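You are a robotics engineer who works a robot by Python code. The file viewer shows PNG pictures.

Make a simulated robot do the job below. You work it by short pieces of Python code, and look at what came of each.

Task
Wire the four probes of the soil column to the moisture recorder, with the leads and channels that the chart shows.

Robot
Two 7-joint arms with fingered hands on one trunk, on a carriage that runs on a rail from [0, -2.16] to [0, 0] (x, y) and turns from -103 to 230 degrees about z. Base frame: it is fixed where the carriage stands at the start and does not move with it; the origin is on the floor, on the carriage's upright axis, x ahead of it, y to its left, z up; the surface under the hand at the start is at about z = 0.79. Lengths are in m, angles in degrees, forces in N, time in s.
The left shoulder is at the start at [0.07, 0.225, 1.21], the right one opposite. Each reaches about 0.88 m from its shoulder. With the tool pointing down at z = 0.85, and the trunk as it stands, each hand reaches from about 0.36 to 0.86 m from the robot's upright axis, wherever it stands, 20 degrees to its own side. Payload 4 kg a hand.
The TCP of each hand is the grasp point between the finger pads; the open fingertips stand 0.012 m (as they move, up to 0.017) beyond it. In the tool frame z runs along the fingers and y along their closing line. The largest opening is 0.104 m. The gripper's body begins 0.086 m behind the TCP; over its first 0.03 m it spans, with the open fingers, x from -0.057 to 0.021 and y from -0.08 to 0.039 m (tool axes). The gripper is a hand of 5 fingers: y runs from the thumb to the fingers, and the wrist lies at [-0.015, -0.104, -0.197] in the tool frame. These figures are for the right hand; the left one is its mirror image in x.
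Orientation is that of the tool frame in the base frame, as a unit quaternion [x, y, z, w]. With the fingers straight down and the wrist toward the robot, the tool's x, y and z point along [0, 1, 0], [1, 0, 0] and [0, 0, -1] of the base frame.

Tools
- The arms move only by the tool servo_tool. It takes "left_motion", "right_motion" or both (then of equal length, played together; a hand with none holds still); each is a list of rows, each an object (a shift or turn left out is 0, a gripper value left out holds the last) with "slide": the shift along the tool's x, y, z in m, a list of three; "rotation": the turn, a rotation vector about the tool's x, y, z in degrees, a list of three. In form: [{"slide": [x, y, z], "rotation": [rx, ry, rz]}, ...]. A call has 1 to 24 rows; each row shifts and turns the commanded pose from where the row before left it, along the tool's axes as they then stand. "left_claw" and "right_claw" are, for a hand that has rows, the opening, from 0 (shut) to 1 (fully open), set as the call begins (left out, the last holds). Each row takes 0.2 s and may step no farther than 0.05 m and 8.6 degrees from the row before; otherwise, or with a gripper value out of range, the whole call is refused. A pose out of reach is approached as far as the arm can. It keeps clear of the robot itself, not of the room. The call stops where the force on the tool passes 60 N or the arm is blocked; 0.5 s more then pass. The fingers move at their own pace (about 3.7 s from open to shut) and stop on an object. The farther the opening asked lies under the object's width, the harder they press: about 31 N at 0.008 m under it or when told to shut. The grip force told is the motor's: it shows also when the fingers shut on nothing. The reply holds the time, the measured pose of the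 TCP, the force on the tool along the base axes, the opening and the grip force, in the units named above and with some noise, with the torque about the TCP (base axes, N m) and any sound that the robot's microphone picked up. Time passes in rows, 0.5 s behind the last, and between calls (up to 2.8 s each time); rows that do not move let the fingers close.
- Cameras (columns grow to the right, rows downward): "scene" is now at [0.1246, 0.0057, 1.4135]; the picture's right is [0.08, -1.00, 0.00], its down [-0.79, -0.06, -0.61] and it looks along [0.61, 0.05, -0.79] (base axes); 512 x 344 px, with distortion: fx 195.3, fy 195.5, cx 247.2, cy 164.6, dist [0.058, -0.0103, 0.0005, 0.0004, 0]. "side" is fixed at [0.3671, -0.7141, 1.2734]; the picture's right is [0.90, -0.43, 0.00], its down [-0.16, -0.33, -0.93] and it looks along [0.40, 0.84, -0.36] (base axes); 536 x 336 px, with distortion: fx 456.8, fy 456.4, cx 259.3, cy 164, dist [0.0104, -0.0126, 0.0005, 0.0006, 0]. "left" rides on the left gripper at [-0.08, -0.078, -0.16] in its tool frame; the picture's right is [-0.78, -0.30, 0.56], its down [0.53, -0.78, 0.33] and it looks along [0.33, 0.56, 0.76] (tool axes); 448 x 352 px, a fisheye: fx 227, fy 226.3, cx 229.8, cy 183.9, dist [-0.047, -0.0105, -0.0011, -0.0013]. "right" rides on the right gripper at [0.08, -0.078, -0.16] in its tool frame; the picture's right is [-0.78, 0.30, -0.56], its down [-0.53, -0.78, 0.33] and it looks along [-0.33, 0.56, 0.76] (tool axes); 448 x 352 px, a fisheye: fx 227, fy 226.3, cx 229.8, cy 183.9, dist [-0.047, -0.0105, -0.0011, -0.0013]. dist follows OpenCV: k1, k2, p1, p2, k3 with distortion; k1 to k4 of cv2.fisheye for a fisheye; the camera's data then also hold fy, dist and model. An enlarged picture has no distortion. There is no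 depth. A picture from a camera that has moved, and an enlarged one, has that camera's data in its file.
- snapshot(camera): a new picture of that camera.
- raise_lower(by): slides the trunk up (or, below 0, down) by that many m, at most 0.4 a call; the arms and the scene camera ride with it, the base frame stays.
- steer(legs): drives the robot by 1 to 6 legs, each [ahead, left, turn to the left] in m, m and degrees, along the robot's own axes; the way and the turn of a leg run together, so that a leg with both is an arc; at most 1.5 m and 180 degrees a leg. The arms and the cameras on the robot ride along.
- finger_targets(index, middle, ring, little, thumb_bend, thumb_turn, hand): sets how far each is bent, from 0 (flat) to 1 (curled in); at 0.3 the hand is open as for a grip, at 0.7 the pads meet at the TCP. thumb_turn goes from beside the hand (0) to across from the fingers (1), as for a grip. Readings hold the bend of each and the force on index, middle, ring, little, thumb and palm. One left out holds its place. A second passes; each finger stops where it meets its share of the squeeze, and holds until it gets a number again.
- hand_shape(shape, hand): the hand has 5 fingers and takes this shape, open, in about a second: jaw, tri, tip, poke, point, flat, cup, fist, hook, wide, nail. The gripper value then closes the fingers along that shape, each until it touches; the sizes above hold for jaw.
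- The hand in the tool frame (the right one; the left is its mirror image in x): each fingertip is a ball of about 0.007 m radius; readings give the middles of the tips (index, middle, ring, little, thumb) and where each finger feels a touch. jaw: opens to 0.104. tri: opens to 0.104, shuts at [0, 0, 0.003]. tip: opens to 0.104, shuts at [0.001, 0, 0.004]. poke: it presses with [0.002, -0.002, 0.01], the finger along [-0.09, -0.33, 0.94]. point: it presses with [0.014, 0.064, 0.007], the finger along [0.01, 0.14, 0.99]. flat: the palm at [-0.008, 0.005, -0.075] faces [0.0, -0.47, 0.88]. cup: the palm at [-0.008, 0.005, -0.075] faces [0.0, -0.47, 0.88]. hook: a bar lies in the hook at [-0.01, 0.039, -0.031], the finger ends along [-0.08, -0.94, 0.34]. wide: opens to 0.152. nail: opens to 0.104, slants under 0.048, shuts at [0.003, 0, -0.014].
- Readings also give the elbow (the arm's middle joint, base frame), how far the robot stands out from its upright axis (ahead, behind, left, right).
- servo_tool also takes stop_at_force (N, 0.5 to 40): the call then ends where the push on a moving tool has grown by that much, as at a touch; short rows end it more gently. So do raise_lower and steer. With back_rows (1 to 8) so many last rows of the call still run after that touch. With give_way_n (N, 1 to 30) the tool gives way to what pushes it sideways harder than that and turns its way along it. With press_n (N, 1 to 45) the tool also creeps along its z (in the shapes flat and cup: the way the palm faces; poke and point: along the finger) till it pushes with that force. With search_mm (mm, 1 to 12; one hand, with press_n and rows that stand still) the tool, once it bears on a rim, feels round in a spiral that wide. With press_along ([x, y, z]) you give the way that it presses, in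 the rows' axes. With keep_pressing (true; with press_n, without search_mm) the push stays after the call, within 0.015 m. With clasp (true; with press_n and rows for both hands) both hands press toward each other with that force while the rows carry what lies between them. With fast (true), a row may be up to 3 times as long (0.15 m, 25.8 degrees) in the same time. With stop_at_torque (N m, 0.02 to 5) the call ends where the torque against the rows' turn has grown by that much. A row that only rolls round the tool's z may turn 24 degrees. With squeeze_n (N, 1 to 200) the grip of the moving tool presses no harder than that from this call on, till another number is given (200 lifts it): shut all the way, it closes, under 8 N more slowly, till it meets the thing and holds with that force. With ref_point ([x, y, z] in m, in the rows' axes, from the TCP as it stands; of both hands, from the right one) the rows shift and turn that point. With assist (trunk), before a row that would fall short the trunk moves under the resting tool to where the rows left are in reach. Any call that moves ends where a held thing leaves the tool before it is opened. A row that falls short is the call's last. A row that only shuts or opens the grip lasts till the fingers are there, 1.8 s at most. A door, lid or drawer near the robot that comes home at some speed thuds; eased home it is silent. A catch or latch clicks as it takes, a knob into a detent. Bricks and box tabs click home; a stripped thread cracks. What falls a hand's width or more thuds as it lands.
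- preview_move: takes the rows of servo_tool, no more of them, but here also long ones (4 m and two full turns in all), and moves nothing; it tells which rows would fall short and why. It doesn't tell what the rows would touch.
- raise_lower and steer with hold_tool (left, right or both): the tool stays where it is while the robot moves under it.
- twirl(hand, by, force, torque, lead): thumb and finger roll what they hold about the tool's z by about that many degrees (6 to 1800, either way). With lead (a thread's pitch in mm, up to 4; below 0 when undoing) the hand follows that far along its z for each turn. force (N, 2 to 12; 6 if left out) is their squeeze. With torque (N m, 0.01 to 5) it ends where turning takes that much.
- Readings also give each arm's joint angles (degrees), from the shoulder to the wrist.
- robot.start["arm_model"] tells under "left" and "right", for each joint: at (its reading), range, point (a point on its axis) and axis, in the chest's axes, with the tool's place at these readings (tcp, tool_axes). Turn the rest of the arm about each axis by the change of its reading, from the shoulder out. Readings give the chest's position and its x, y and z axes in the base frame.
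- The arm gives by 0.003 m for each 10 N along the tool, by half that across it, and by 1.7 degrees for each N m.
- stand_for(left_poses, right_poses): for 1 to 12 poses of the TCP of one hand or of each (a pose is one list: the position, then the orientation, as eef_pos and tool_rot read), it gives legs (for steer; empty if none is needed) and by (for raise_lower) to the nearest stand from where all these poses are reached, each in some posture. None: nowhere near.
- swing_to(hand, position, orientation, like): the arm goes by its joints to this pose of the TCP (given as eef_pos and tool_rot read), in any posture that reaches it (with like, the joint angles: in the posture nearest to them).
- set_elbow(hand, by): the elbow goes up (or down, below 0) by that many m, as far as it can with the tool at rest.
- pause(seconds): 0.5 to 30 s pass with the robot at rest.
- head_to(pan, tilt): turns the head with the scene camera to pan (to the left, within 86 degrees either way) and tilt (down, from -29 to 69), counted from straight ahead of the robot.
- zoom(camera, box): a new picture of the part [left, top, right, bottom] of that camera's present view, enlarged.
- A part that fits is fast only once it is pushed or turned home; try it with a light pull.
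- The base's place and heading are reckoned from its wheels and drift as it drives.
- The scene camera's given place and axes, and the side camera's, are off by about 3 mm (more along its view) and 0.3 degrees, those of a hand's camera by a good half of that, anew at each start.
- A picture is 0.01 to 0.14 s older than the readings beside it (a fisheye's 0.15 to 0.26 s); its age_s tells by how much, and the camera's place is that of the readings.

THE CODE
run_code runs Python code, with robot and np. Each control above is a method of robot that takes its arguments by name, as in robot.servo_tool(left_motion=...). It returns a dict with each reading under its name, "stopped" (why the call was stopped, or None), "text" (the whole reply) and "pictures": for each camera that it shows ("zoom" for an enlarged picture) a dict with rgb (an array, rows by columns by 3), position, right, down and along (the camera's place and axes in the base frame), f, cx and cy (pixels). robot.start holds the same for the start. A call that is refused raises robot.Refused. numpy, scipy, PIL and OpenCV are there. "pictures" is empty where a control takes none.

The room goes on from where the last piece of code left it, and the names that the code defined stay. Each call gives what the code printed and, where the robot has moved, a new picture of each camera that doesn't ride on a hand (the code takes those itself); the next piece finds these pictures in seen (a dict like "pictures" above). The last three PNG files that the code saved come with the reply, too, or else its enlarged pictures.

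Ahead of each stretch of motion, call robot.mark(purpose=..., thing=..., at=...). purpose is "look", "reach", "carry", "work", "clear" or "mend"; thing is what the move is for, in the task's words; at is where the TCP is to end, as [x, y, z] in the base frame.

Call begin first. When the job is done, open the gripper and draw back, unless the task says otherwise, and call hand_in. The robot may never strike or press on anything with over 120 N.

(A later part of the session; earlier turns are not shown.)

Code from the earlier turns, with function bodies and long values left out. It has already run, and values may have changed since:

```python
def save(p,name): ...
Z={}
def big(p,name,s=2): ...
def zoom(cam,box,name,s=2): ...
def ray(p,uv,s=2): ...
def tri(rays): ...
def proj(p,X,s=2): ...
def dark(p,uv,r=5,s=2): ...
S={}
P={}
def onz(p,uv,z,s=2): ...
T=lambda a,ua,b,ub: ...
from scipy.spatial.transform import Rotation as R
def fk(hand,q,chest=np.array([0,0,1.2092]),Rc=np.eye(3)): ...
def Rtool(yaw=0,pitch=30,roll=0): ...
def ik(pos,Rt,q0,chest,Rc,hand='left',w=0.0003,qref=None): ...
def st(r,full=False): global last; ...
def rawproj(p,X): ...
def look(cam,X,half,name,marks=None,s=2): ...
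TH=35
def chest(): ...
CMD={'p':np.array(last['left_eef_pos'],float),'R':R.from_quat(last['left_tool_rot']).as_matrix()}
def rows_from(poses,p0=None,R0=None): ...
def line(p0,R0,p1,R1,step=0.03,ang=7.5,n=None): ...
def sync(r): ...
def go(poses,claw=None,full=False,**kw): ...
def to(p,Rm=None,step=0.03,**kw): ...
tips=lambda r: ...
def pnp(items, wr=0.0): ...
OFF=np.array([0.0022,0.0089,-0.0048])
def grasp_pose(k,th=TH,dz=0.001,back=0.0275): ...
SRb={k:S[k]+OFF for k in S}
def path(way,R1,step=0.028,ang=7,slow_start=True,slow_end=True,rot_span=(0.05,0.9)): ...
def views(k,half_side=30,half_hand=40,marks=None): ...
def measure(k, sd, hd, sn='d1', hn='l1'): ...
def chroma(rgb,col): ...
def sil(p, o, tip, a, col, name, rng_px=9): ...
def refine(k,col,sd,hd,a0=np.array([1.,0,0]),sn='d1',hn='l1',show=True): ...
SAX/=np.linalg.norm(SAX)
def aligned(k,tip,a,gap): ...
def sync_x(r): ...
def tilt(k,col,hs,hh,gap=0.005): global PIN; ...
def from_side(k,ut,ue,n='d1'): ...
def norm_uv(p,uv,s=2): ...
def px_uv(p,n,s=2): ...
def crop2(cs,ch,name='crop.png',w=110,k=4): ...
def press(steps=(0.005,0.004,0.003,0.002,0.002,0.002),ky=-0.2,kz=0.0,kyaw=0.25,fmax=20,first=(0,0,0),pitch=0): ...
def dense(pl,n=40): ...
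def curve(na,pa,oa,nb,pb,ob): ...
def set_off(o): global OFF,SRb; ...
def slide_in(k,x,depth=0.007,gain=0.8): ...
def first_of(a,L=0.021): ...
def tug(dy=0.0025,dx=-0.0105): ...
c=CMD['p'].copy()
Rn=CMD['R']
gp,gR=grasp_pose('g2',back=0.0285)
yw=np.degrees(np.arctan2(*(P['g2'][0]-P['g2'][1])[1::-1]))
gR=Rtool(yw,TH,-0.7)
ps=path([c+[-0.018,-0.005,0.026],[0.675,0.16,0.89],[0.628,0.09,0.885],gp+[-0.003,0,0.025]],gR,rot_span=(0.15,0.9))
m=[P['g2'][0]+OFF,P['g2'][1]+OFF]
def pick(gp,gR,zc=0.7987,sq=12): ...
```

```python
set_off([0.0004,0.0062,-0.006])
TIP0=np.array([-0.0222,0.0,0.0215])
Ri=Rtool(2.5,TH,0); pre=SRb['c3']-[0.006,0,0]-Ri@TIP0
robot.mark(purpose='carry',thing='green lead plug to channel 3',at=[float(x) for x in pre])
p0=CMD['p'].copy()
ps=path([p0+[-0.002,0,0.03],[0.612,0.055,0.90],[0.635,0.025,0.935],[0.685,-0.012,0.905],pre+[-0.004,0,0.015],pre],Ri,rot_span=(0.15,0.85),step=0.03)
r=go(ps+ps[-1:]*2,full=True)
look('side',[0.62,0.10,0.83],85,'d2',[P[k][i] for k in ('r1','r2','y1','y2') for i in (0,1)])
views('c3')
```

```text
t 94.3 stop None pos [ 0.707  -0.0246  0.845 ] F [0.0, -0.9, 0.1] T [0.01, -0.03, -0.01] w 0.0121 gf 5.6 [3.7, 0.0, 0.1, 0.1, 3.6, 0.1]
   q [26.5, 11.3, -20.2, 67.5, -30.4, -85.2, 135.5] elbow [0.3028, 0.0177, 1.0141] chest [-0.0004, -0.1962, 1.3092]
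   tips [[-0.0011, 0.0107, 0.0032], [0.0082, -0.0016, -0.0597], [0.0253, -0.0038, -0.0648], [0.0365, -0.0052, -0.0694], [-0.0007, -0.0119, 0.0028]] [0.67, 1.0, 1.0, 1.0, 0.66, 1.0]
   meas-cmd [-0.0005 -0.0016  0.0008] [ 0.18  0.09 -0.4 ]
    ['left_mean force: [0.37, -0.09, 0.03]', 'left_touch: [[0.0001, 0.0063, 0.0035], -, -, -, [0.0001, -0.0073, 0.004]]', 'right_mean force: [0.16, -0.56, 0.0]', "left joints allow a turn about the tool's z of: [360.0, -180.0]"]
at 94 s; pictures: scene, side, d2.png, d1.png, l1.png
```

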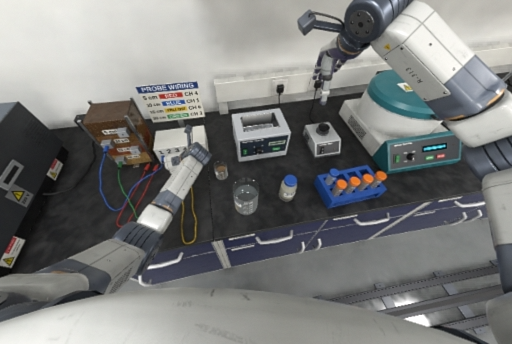

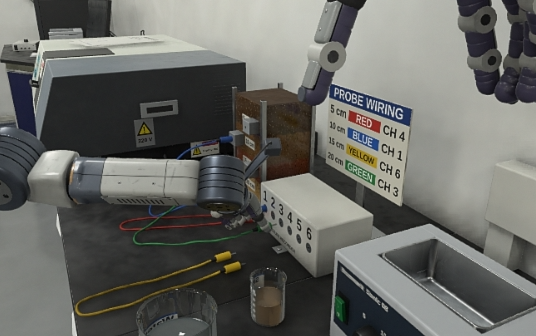

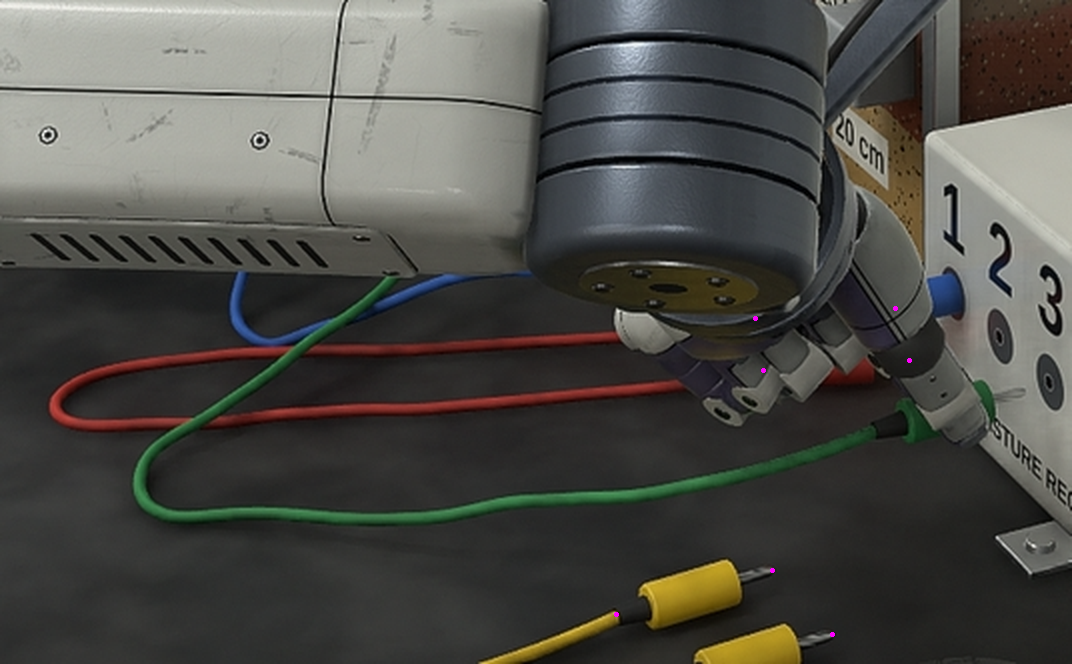

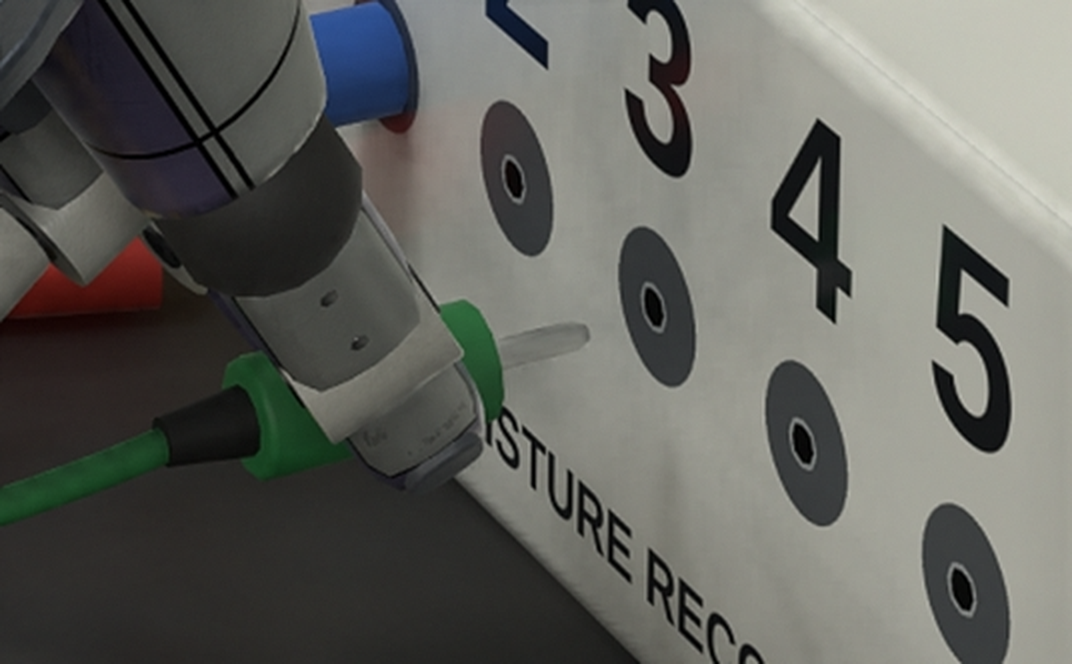

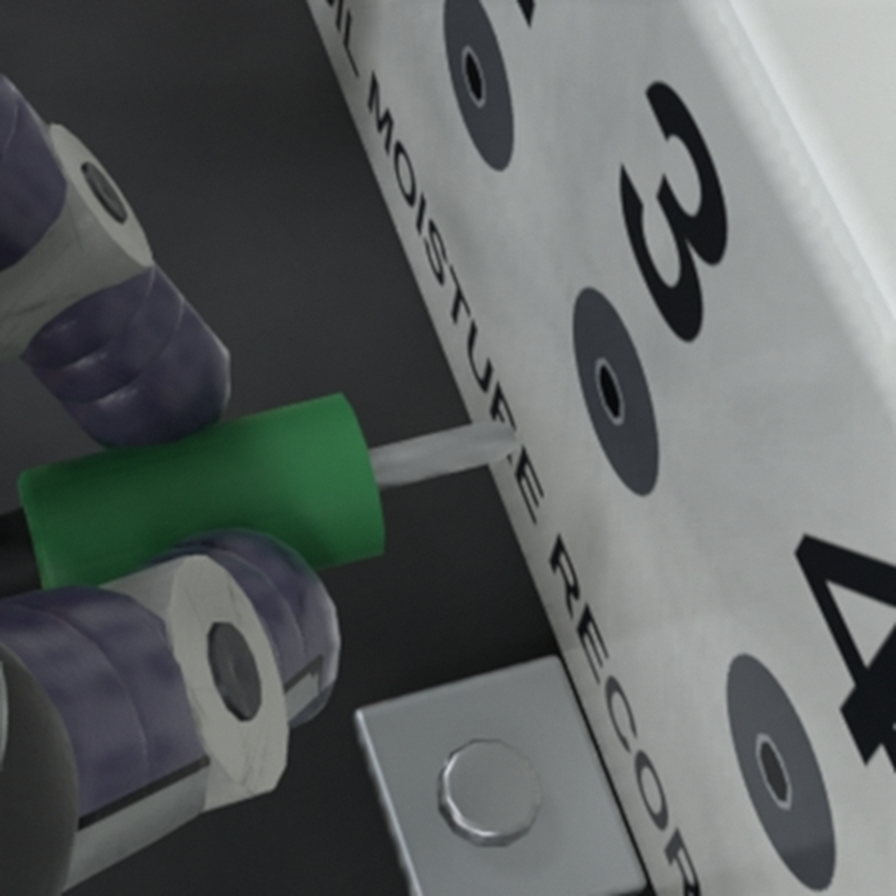

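```python
x,a=refine('c3','g',dict(hole=(655,307),tip=(590,333)),dict(hole=(611,391),tip=(518,438)),show=False)
p1,R1=aligned('c3',x,a,0.002)
robot.mark(purpose='work',thing='green lead plug into channel 3',at=[float(v) for v in p1+SAX*0.0145])
r=go(line(CMD['p'],CMD['R'],p1,R1,n=2)+[(p1,R1)]*2)
views('c3')
```

```text
tip-hole mm [-9.16 -1.95 -0.08] res [ 0.02 -0.01  0.  ] yaw -2.76 pitch up 2.33 rad 0.00683 n [16, 18] med 0.022
tip in tool [-0.0195 -0.0018  0.0197]
t 95.2 stop None pos [ 0.7146 -0.0233  0.8452] F [-0.2, 0.7, -0.8] T [-0.01, 0.02, 0.03] w 0.0123 gf 5.2 [3.7, 0.0, 0.0, 0.1, 3.6, 0.1]
   q [30.2, 9.7, -19.2, 62.2, -30.2, -87.1, 135.5] elbow [0.315, 0.0046, 1.029] chest [-0.0005, -0.1959, 1.3092]
   meas-cmd [-0.0003 -0.0008 -0.0002] [-0.    0.12 -0.3 ]
    ['left_mean force: [0.58, -0.11, -0.22]', 'left_touch: [[0.0001, 0.006, 0.0036], -, -, -, [-0.0002, -0.0075, 0.0033]]', 'right_mean force: [0.09, 0.11, -0.17]', "left joints allow a turn about the tool's z of: [360.0, -110.0]"]
at 95 s; pictures: scene, side, d1.png, l1.png
```

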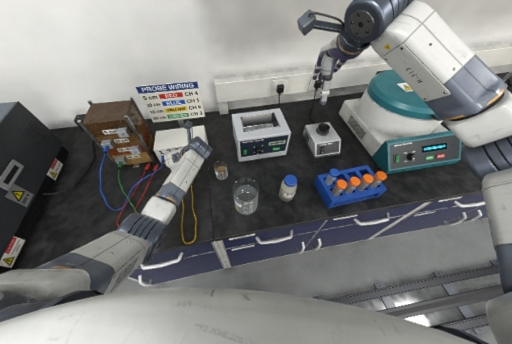

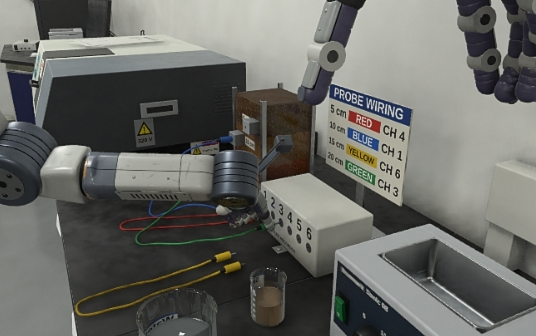

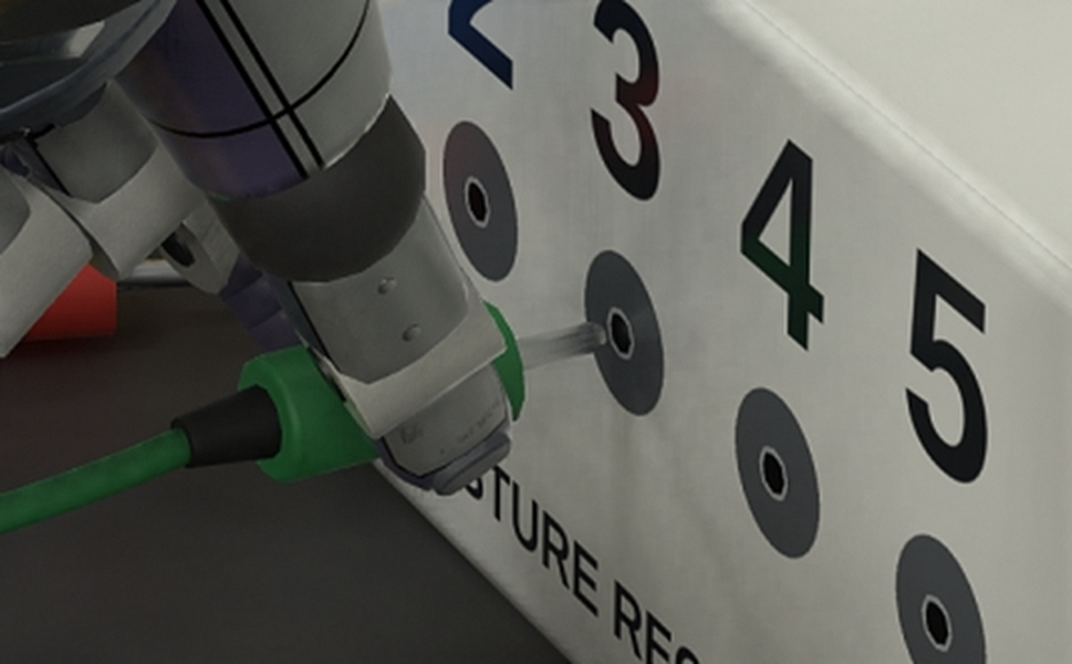

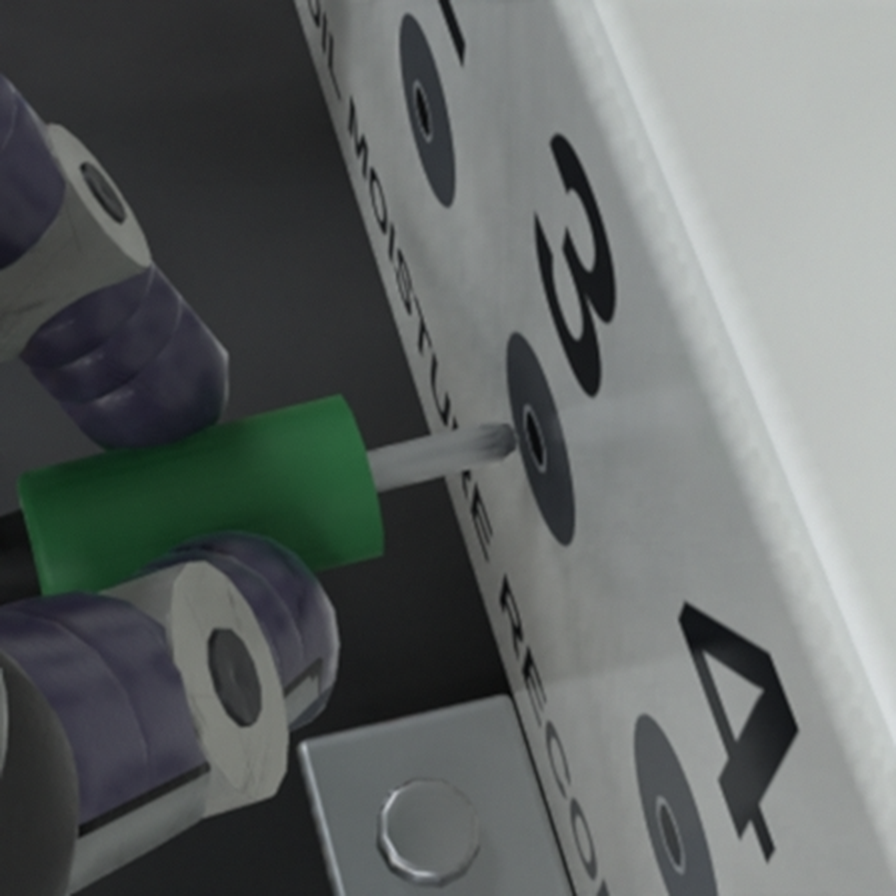

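```python
x,a=refine('c3','g',dict(hole=(621,333),tip=(606,335)),dict(hole=(536,438),tip=(517,438)),show=False)
def regrip(dz=0.0037,dx=-0.0035,dy=-0.0004,dyaw=-2.5):
    c=CMD['p'].copy(); R0=CMD['R']; R1=R.from_euler('z',dyaw,degrees=True).as_matrix()@R0
    dn=np.cross(R0[:,1],SAX); dn/=np.linalg.norm(dn)   # the hand's own down
    r=go([(c+[-0.001,0,0],R0)]*2,claw=0.2)
    if max(r['left_finger forces'])>2: r=go([(c+[-0.001,0,0],R0)]*2)
    p=c+[dx,dy,0]+dn*dz
    r=go([(p,R1)]*2)
    return go([(p,R1)]*3,claw=0,squeeze_n=200,full=True)
r=slide_in('c3',x,depth=0.008)
adv=r['left_eef_pos'][0]-0.7146; print(adv)
if not r['stopped'] and adv>0.0065: r=regrip()
views('c3')
```

```text
tip-hole mm [-1.56  0.43 -0.08] res [ 0.04 -0.02 -0.  ] yaw 0.82 pitch up 0.03 rad 0.00682 n [18, 14] med 0.024
tip in tool [-0.0199 -0.0014  0.02  ]
t 96.5 stop None pos [ 0.7224 -0.0236  0.8444] F [-3.8, -0.3, 1.1] T [0.01, 0.0, -0.01] w 0.0123 gf 11.3 [5.6, 0.0, 0.0, 0.1, 5.7, 0.1]
   q [31.8, 9.3, -19.1, 59.3, -30.2, -85.8, 135.8] elbow [0.3249, -0.0031, 1.0333] chest [-0.0008, -0.1966, 1.3097]
   meas-cmd [-0.0021 -0.0008 -0.001 ] [-0.03  0.01 -0.19]
    ['left_touch: [[-0.0002, 0.0061, 0.0047], -, -, -, [-0.0003, -0.006, 0.0037]]', "left joints allow a turn about the tool's z of: [360.0, -90.0]"]
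0.007800000000000029
t 98.8 stop None pos [ 0.7228 -0.023   0.8452] F [0.2, 0.0, -0.3] T [0.01, -0.01, -0.02] w 0.0225 gf 0.2 [0.1, 0.0, 0.0, 0.0, 0.1, 0.1]
   q [31.8, 9.3, -19.1, 59.5, -30.3, -85.9, 135.8] elbow [0.3237, 0.0001, 1.033] chest [-0.0004, -0.1949, 1.3104]
   meas-cmd [-0.0007 -0.0002 -0.0002] [-0.04  0.12 -0.19]
    ["left joints allow a turn about the tool's z of: [360.0, -90.0]"]
t 99.7 stop None pos [ 0.7218 -0.0249  0.8417] F [-0.2, 0.4, -0.9] T [0.01, 0.0, -0.01] w 0.0229 gf 0.0 [0.0, 0.0, 0.1, 0.0, 0.0, 0.0]
   q [30.4, 10.1, -19.4, 61.2, -29.7, -84.4, 134.3] elbow [0.3213, 0.0043, 1.0276] chest [-0.0003, -0.1949, 1.3104]
   meas-cmd [ 0.0008 -0.0017 -0.    ] [-0.01  0.01 -0.19]
    ["left joints allow a turn about the tool's z of: [360.0, -110.0]"]
t 101.5 stop None pos [ 0.7218 -0.0246  0.8418] F [-0.9, 0.5, -0.1] T [0.02, 0.0, 0.03] w 0.0094 gf 31.1 [28.2, 0.0, 0.1, 0.1, 27.4, 0.0]
   q [30.4, 10.0, -19.4, 61.1, -29.7, -84.4, 134.4] elbow [0.3213, 0.0043, 1.0276] chest [-0.0004, -0.1948, 1.3104]
   tips [[-0.0006, 0.0114, 0.0034], [0.008, -0.0029, -0.0555], [0.0237, -0.0055, -0.0641], [0.0365, -0.0069, -0.0689], [-0.0003, -0.0094, 0.0019]] [0.66, 0.99, 1.0, 1.0, 0.66, 1.0]
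   meas-cmd [ 0.0008 -0.0014  0.0001] [-0.01 -0.1  -0.19]
    ['left_mean force: [-0.23, 0.41, 0.15]', 'left_touch: [[-0.001, 0.008, 0.0037], -, -, -, [-0.0005, -0.0059, 0.0033]]', 'right_mean force: [0.18, 0.08, -0.1]', "left joints allow a turn about the tool's z of: [360.0, -110.0]"]
at 102 s; pictures: scene, side, d1.png, l1.png
```

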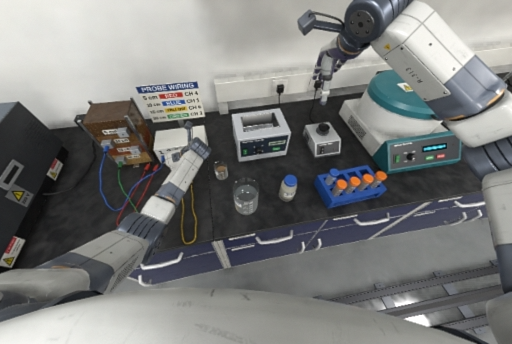

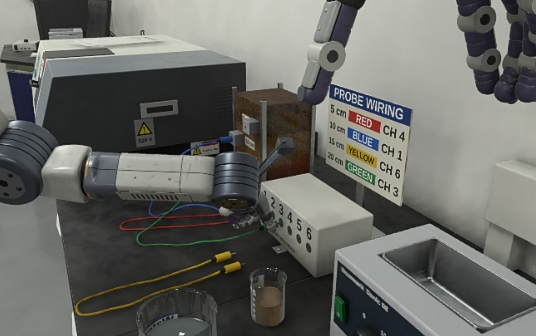

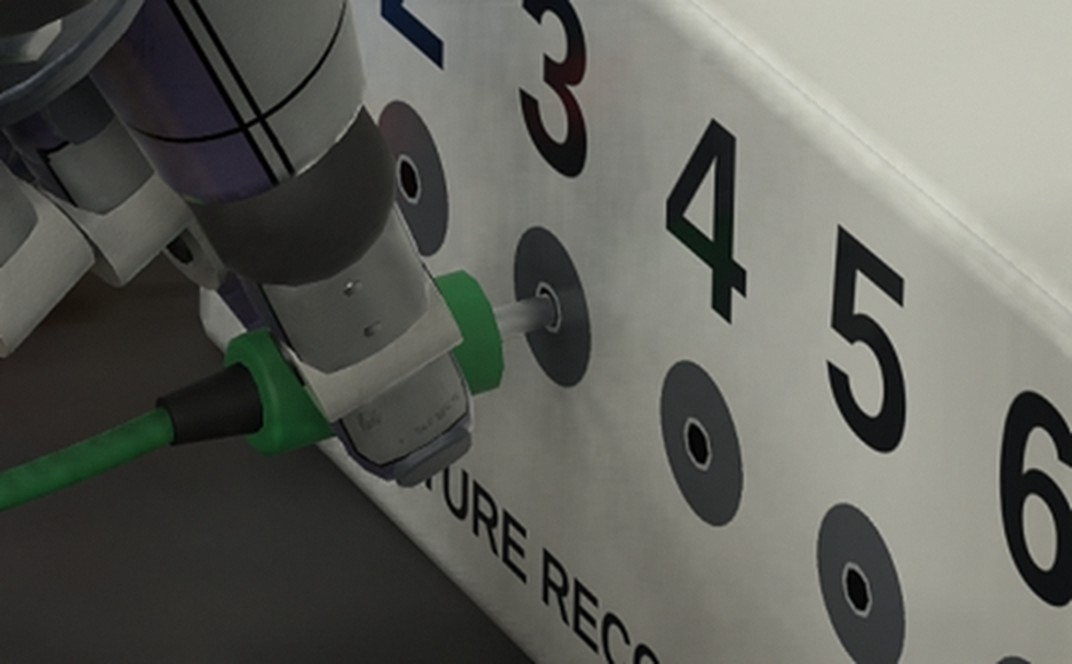

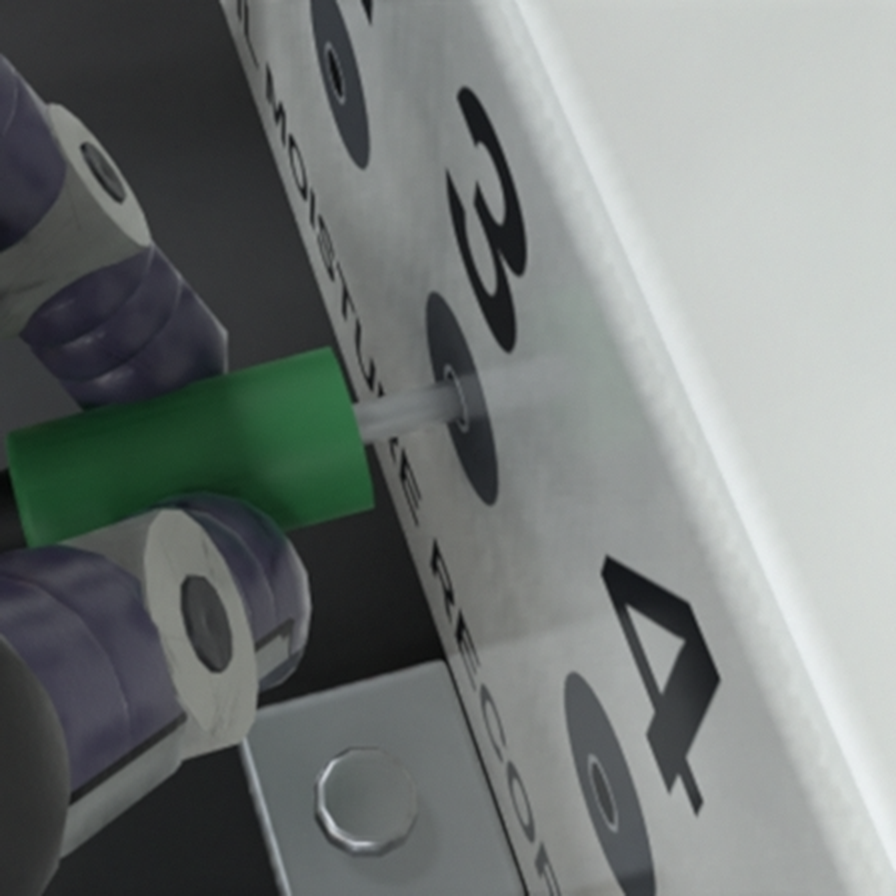

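```python
x,a=tilt('c3','g',(550,307),(458,399),gap=0.008)
ok,mv=press(steps=(0.005,0.005,0.004,0.003,0.002,0.002),ky=-0.12,kyaw=0.18,first=first_of(a),pitch=np.degrees(a[2]))
if ok: r=go([(CMD['p']+[0.0015,0,0],CMD['R'])]*3)
views('c3')
```

```text
tip-hole mm [ 0.02  0.03 -0.05] res [-0. -0. -0.] yaw -2.1 pitch up 4.5 rad 0.00681 n [10, 20] med 0.01
tip in tool [-0.0181  0.0003  0.0146]
t 102.2 stop None pos [ 0.7248 -0.0236  0.843 ] F [-2.9, 2.1, 1.1] T [0.02, 0.0, 0.06] w 0.009 gf 30.8 [28.6, 0.1, 0.0, 0.1, 26.0, 0.0]
   q [34.0, 9.0, -18.7, 56.6, -28.4, -86.8, 131.2] elbow [0.3367, -0.0073, 1.0401] chest [-0.0006, -0.1947, 1.3104]
   meas-cmd [-0.0012  0.0011 -0.0004] [0.45 0.18 0.03]
    ['left_touch: [[-0.0007, 0.0077, 0.0036], -, -, -, [0.0019, -0.005, 0.0029]]', "left joints allow a turn about the tool's z of: [360.0, -70.0]"]
   sep 0.0212 [-0.0006  0.0114  0.0034] [ 0.0001 -0.0098  0.0027]
t 103.0 stop None pos [ 0.7273 -0.024   0.8439] F [-7.3, 1.7, 0.4] T [0.01, -0.04, 0.06] w 0.0091 gf 31.2 [28.7, 0.0, 0.0, 0.0, 26.9, 0.0]
   q [35.3, 8.4, -18.5, 54.3, -28.7, -86.8, 132.2] elbow [0.3392, -0.0085, 1.0447] chest [-0.0017, -0.1953, 1.3104]
   meas-cmd [-0.0037  0.0006  0.0002] [ 0.39  0.26 -0.15]
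    ['left_touch: [[0.0004, 0.0084, 0.0045], -, -, -, [0.0015, -0.0051, 0.0033]]', "left joints allow a turn about the tool's z of: [360.0, -70.0]"]
   sep 0.0218 [-0.0006  0.0114  0.0034] [ 0.0018 -0.0104  0.0029]
t 103.5 stop None pos [ 0.7298 -0.0235  0.843 ] F [-11.9, 2.3, 0.8] T [0.01, 0.0, 0.07] w 0.009 gf 30.8 [29.3, 0.1, 0.0, 0.0, 27.4, 0.0]
   q [36.5, 7.9, -18.3, 52.1, -29.1, -86.8, 133.5] elbow [0.3466, -0.0139, 1.0487] chest [-0.0018, -0.1952, 1.3095]
   meas-cmd [-0.0052  0.0011 -0.0008] [0.43 0.01 0.01]
    ['left_touch: [[0.0003, 0.0078, 0.0038], -, -, -, [0.0021, -0.0057, 0.0033]]', "left joints allow a turn about the tool's z of: [360.0, -60.0]"]
   sep 0.0202 [-0.0006  0.0114  0.0034] [ 0.0019 -0.0088  0.001 ]
t 104.1 stop None pos [ 0.7328 -0.0236  0.843 ] F [-10.7, -0.7, 0.7] T [0.01, 0.03, 0.06] w 0.009 gf 30.8 [28.4, 0.0, 0.1, 0.0, 28.1, 0.1]
   q [37.8, 7.4, -18.1, 49.8, -29.3, -86.6, 134.4] elbow [0.3505, -0.0188, 1.0531] chest [-0.0015, -0.1954, 1.3096]
   meas-cmd [-0.0052  0.0007 -0.0011] [0.5  0.12 0.09]
    ['left_touch: [[0.0, 0.0077, 0.0048], -, -, -, [0.0018, -0.0056, 0.0029]]', "left joints allow a turn about the tool's z of: [360.0, -60.0]", 'heard: snap']
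   sep 0.0214 [-0.0006  0.0114  0.0034] [ 0.0018 -0.01    0.0015]
snapped True moved [ 0.017  -0.0011  0.0023]
t 104.7 stop None pos [ 0.7332 -0.0237  0.8433] F [-13.9, 1.5, 0.9] T [0.01, 0.04, 0.09] w 0.009 gf 30.9 [28.3, 0.0, 0.0, 0.0, 27.6, 0.0]
   q [38.1, 7.3, -18.1, 49.2, -29.2, -86.5, 134.4] elbow [0.3524, -0.0196, 1.0559] chest [-0.0021, -0.1952, 1.3095]
   meas-cmd [-0.0063  0.0006 -0.0008] [0.36 0.11 0.18]
    ['left_mean force: [-13.81, -0.1, 0.99]', 'left_touch: [[0.0, 0.0081, 0.0038], -, -, -, [0.0024, -0.005, 0.0031]]', 'right_mean force: [0.07, -0.06, 0.07]', "left joints allow a turn about the tool's z of: [300.0, -60.0]"]
at 105 s; pictures: scene, side, fit.png, d1.png, l1.png
```

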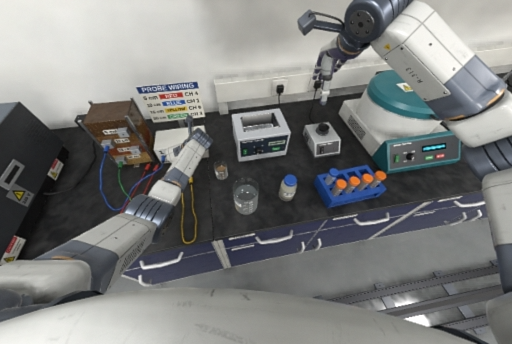

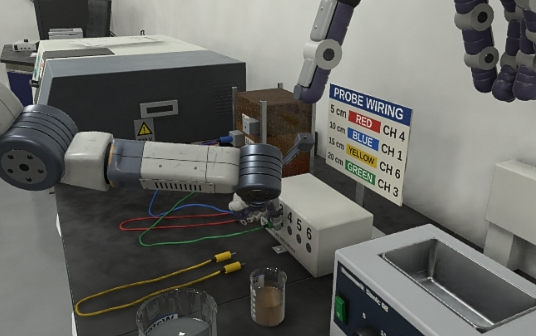

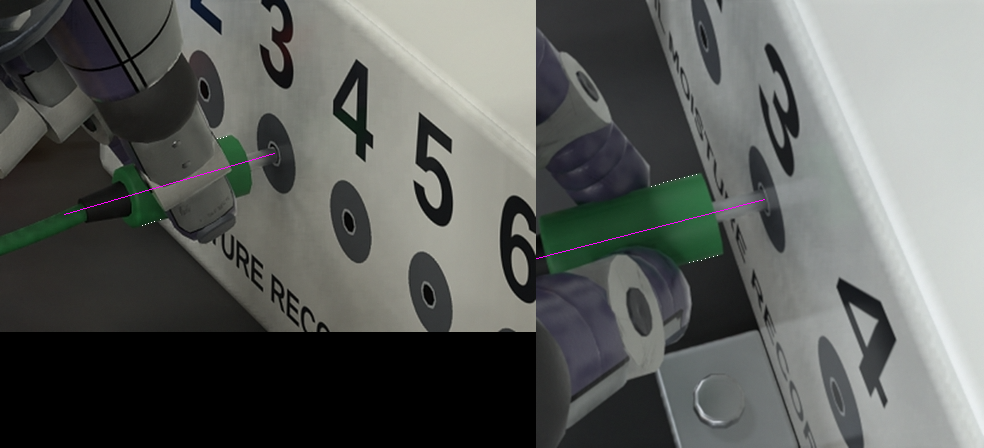

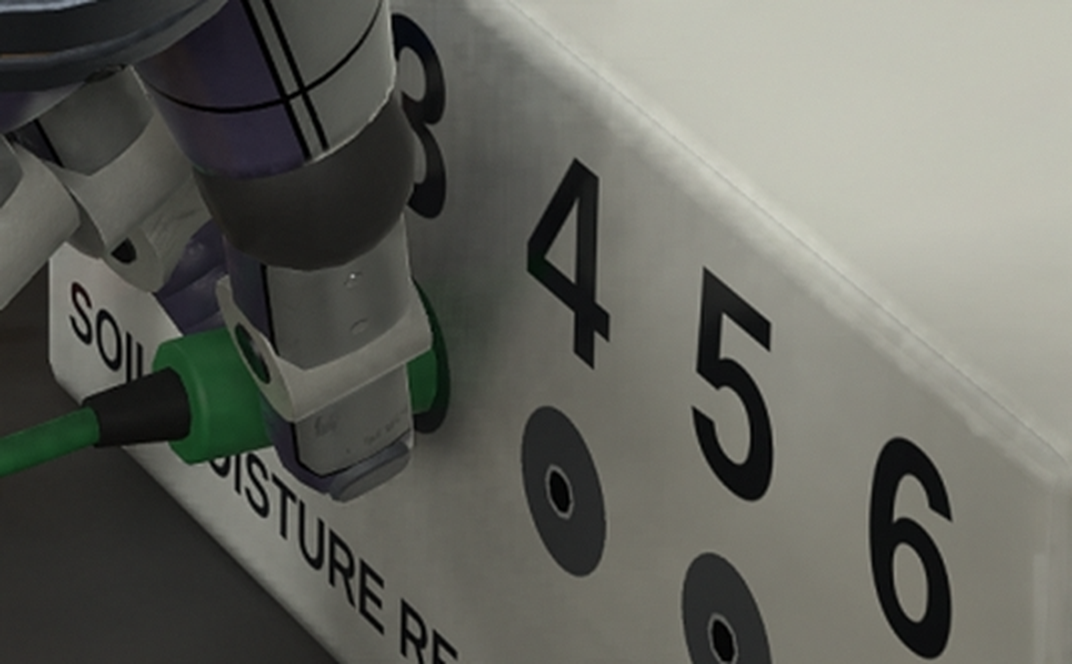

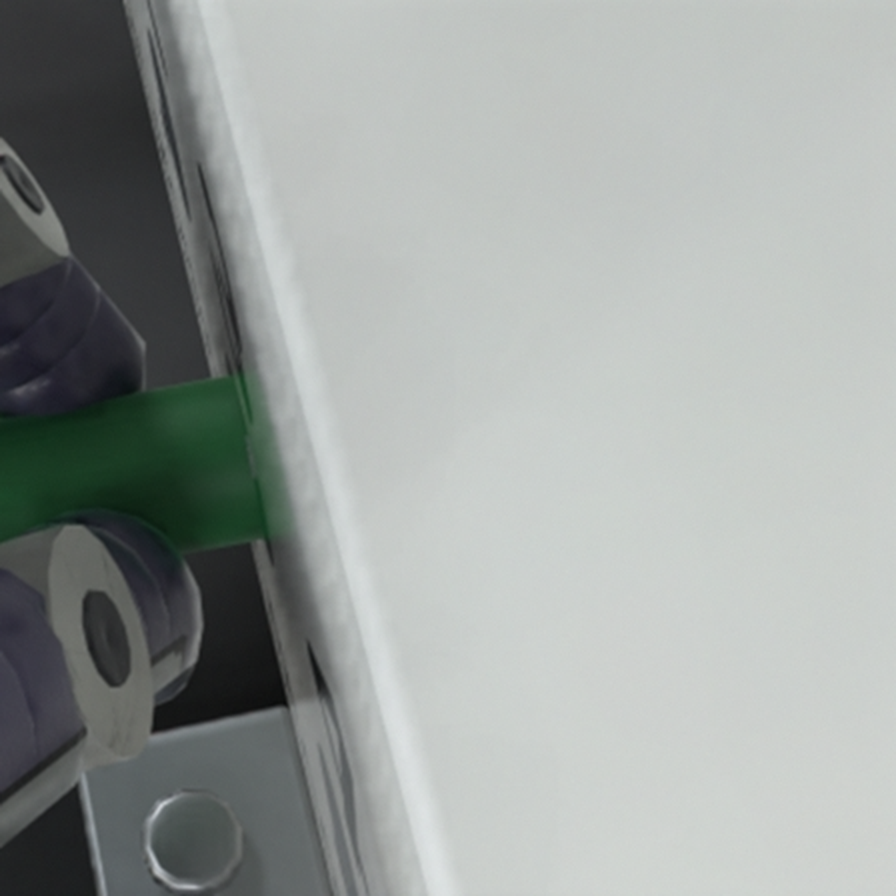

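```python
r=tug(0.0012,-0.0105)
look('left',SRb['c3'],30,'l0')
print(r.get('left_mean force'))
if r['left_mean force'][0]>1.0 and r['left_eef_pos'][0]>0.729:
    c=CMD['p'].copy(); Rn=CMD['R']
    robot.mark(purpose='clear',thing='green lead plug in channel 3',at=[float(v) for v in c+[-0.02,0,0.03]])
    r=go([(c+[0.002,0,0],Rn)]*3,claw=0.21)
    set_off([0.001,0.007,-0.0045])
    gp,gR=grasp_pose('r1',back=0.029); gR=Rtool(-18,TH,-0.7)
    robot.mark(purpose='reach',thing='red lead plug',at=[float(v) for v in gp])
    ps=path([c+[-0.016,0.001,0.028],[0.70,0.04,0.888],[0.706,0.11,0.885],gp+[-0.018,0.005,0.06]],gR,rot_span=(0.15,0.9))
    r=go(ps+ps[-1:],full=True)
    m=[P[k][i] for k in ('r1','r2') for i in (0,1)]
    look('left',gp+[-0.02,0,0],85,'l1',[v+OFF for v in m]); look('side',gp+[-0.06,-0.02,0.04],75,'d1',m)
```

```text
t 105.6 stop None pos [ 0.7305 -0.0249  0.8447] F [1.4, -1.0, -0.7] T [-0.02, 0.03, -0.05] w 0.0088 gf 31.1 [26.6, 0.0, 0.0, 0.0, 26.0, 0.0]
   q [35.3, 8.4, -18.3, 54.4, -28.8, -86.2, 132.0] elbow [0.3394, -0.0063, 1.0465] chest [0.0004, -0.1958, 1.3092]
   meas-cmd [ 0.0015 -0.0018  0.0009] [ 0.4  -0.07 -0.27]
    ['left_mean force: [1.31, -1.17, -0.45]', 'left_touch: [[-0.0016, 0.0088, 0.0032], -, -, -, [-0.0009, -0.0058, 0.003]]', 'right_mean force: [-0.26, -0.02, -0.25]', "left joints allow a turn about the tool's z of: [360.0, -70.0]"]
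[1.31, -1.17, -0.45]
t 106.7 stop None pos [ 0.7322 -0.0253  0.8436] F [0.0, 0.0, -0.3] T [0.05, -0.01, -0.01] w 0.0211 gf 0.0 [0.1, 0.0, 0.0, 0.0, 0.0, 0.0]
   q [35.7, 8.3, -18.2, 53.8, -28.9, -86.1, 132.1] elbow [0.345, -0.0113, 1.0479] chest [0.0004, -0.1958, 1.3095]
   meas-cmd [ 0.0012 -0.0022 -0.0002] [ 0.38 -0.08 -0.16]
    ['left_mean force: [0.18, 0.37, 0.31]', 'right_mean force: [0.14, 0.46, -0.1]', "left joints allow a turn about the tool's z of: [360.0, -70.0]"]
t 109.2 stop None pos [0.712  0.1327 0.8613] F [0.5, 0.3, 0.3] T [0.03, -0.02, -0.04] w 0.0207 gf 0.2 [0.0, 0.1, 0.1, 0.1, 0.0, 0.0]
   q [12.1, 33.1, -8.4, 80.7, -7.8, -61.7, 112.1] elbow [0.2517, 0.1561, 1.032] chest [0.0006, -0.1956, 1.3093]
   tips [[-0.0002, 0.0186, 0.0037], [0.0076, -0.0033, -0.0468], [0.0253, -0.0067, -0.055], [0.0357, -0.0091, -0.0623], [-0.0004, -0.0184, 0.0036]] [0.61, 0.93, 0.95, 0.96, 0.62, 1.0]
   meas-cmd [ 0.0006 -0.0018 -0.001 ] [ 0.19 -0.18 -0.38]
    ["left joints allow a turn about the tool's z of: [360.0, -140.0]"]
at 109 s; pictures: scene, side, l0.png, l1.png, d1.png
```

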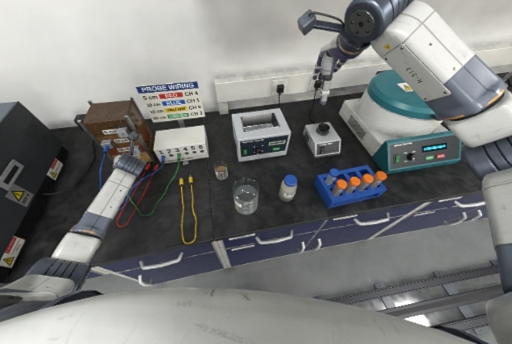

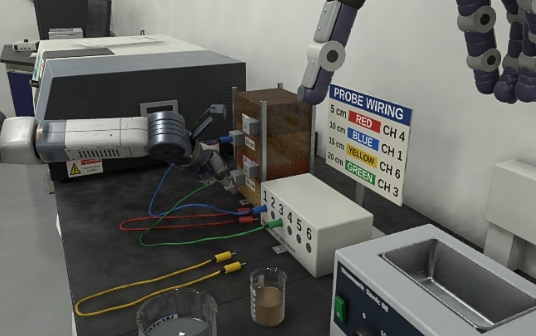

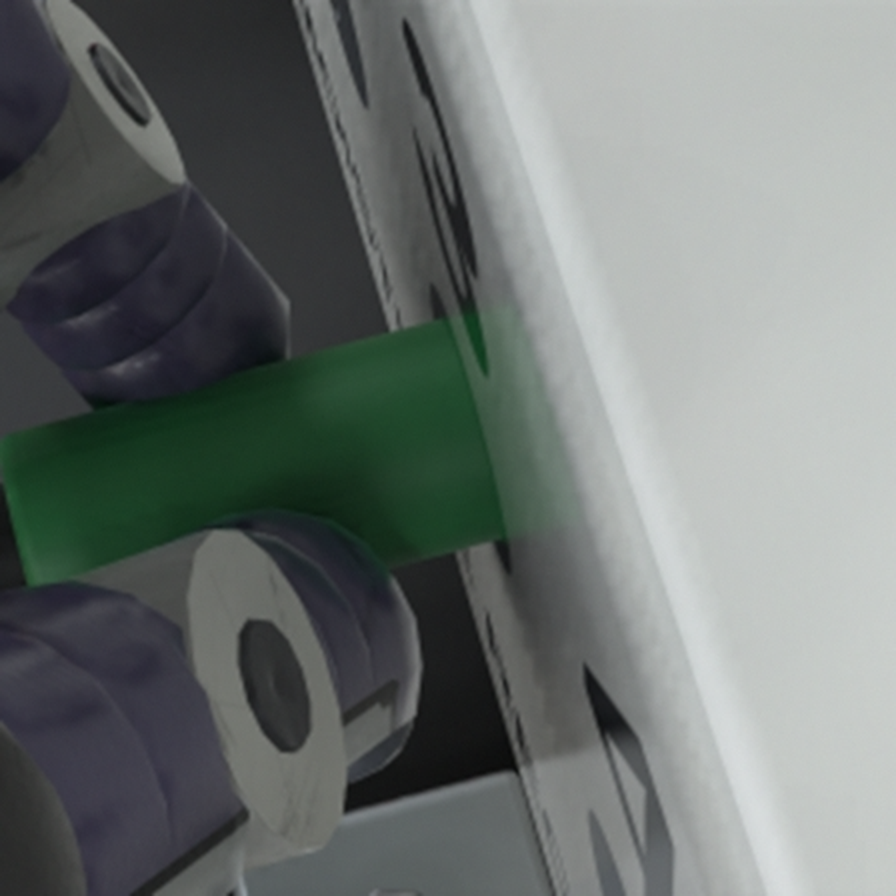

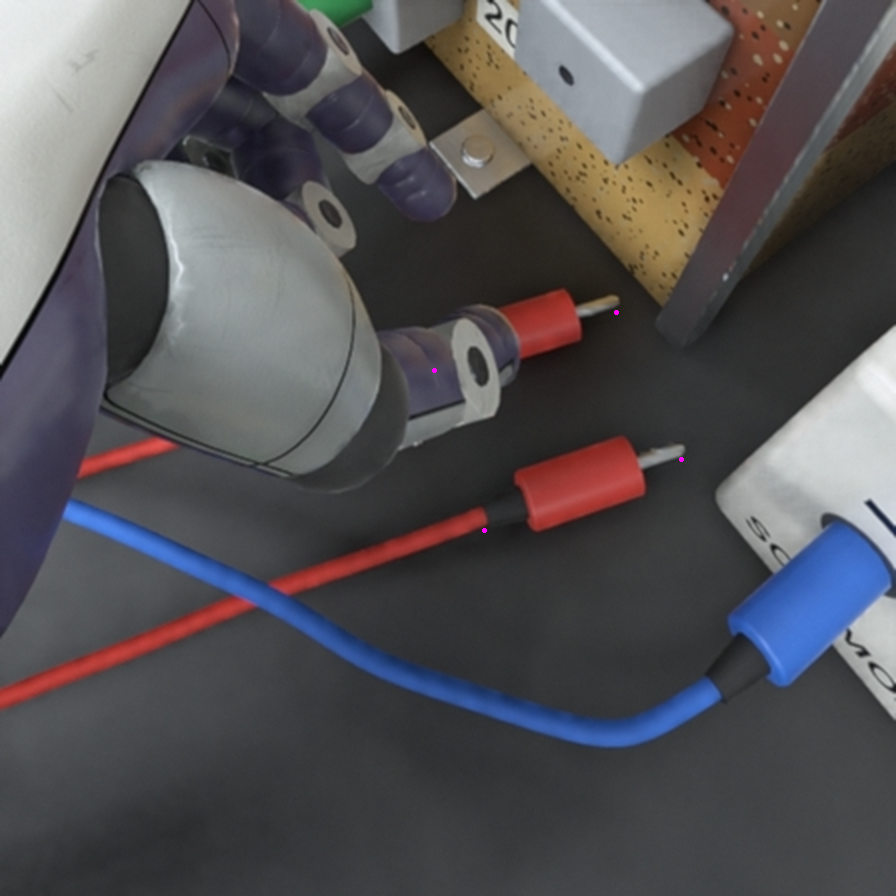

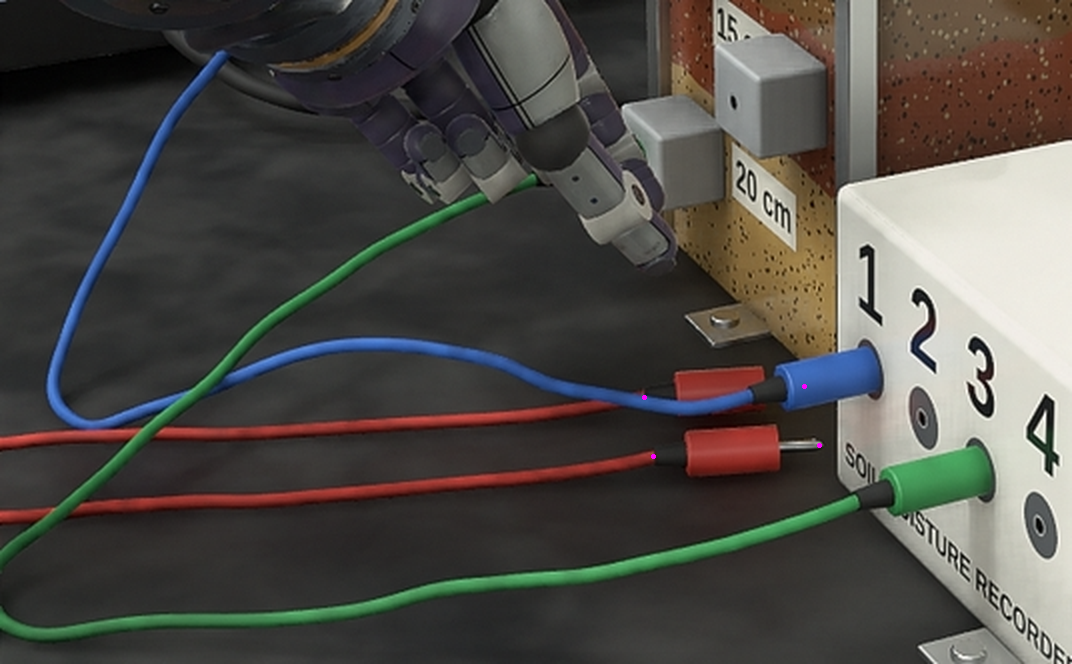

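```python
it=[('l1',dark(Z['l1'],(566,74),7),S['p15']),('l1',(619,299),P['r1'][0]),('l1',(685,449),P['r2'][0]),('l1',(484,517),P['r2'][1])]
t,rv,res=pnp(it,10); print(t,np.abs(res).max(),Z['l1']['position']-(CMD['p']+CMD['R']@[-0.08,-0.078,-0.16]))
d=onz(Z['l1'],(619,299),0.7982)-P['r1'][0]; print(d)
set_off([d[0],d[1],-0.0045]); gp,_=grasp_pose('r1',back=0.029)
robot.mark(purpose='reach',thing='red lead plug',at=[float(v) for v in gp])
def pick(gp,gR,zc=0.7987,sq=12,lead=()):
    g=np.array([gp[0],gp[1],zc])
    r=go([(g+np.array(l),gR) for l in lead]+[(g+[0,0,0.014],gR),(g+[0,0,0.006],gR),(g+[0,0,0.002],gR),(g,gR),(g,gR)])
    if r['left_eef_pos'][2]>0.8045 or max(r['left_finger forces'][1:4])>2: print('too high, not closing'); return r
    return go([(g,gR)]*3,claw=0,squeeze_n=sq,full=True)
r=pick(gp,gR,lead=[(-0.009,0.003,0.045),(-0.002,0.0006,0.028)])
look('side',gp-OFF,50,'d1')
look('left',gp,50,'l1');
```

```text
[ 0.0027  0.0085 -0.002 ] 0.0005334941766477058 [ 0.0008 -0.0004  0.0005]
[ 0.0043  0.0094 -0.0052]
t 110.7 stop None pos [0.7336 0.1312 0.8019] F [-1.6, 0.0, 7.0] T [-0.01, 0.0, 0.01] w 0.0209 gf 0.0 [2.9, 0.1, 0.1, 0.1, 3.5, 0.0]
   q [17.7, 28.0, -10.3, 63.6, -14.0, -50.4, 115.3] elbow [0.2764, 0.1264, 1.0279] chest [-0.0019, -0.1964, 1.3088]
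   meas-cmd [ 0.0009 -0.0007  0.0032] [ 0.28 -0.3  -0.34]
    ['left_touch: [[0.0047, 0.0183, 0.0106], -, -, -, [0.005, -0.0195, 0.0122]]', "left joints allow a turn about the tool's z of: [120.0, -90.0]"]
t 112.6 stop None pos [0.7352 0.1296 0.8029] F [-0.8, -1.3, 5.1] T [-0.04, -0.01, 0.02] w 0.0072 gf 12.2 [13.2, 0.0, 0.0, 0.1, 14.3, 0.0]
   q [17.8, 28.0, -10.3, 63.6, -14.0, -50.4, 115.4] elbow [0.2741, 0.124, 1.029] chest [-0.0014, -0.1966, 1.3086]
   tips [[-0.0014, 0.0106, 0.0039], [0.0085, -0.0031, -0.0568], [0.0236, -0.0063, -0.0645], [0.0355, -0.0071, -0.0691], [-0.0021, -0.0133, 0.0033]] [0.67, 0.99, 1.0, 1.0, 0.66, 1.0]
   meas-cmd [ 0.0025 -0.0023  0.0042] [ 0.01 -0.37 -0.29]
    ['left_mean force: [-1.07, -0.3, 5.81]', 'left_touch: [[0.0002, 0.006, 0.0054], -, -, -, [0.0003, -0.0096, 0.0054]]', 'right_mean force: [-0.15, -0.1, 0.13]', "left joints allow a turn about the tool's z of: [120.0, -90.0]"]
at 113 s; pictures: scene, side, d1.png, l1.png
```

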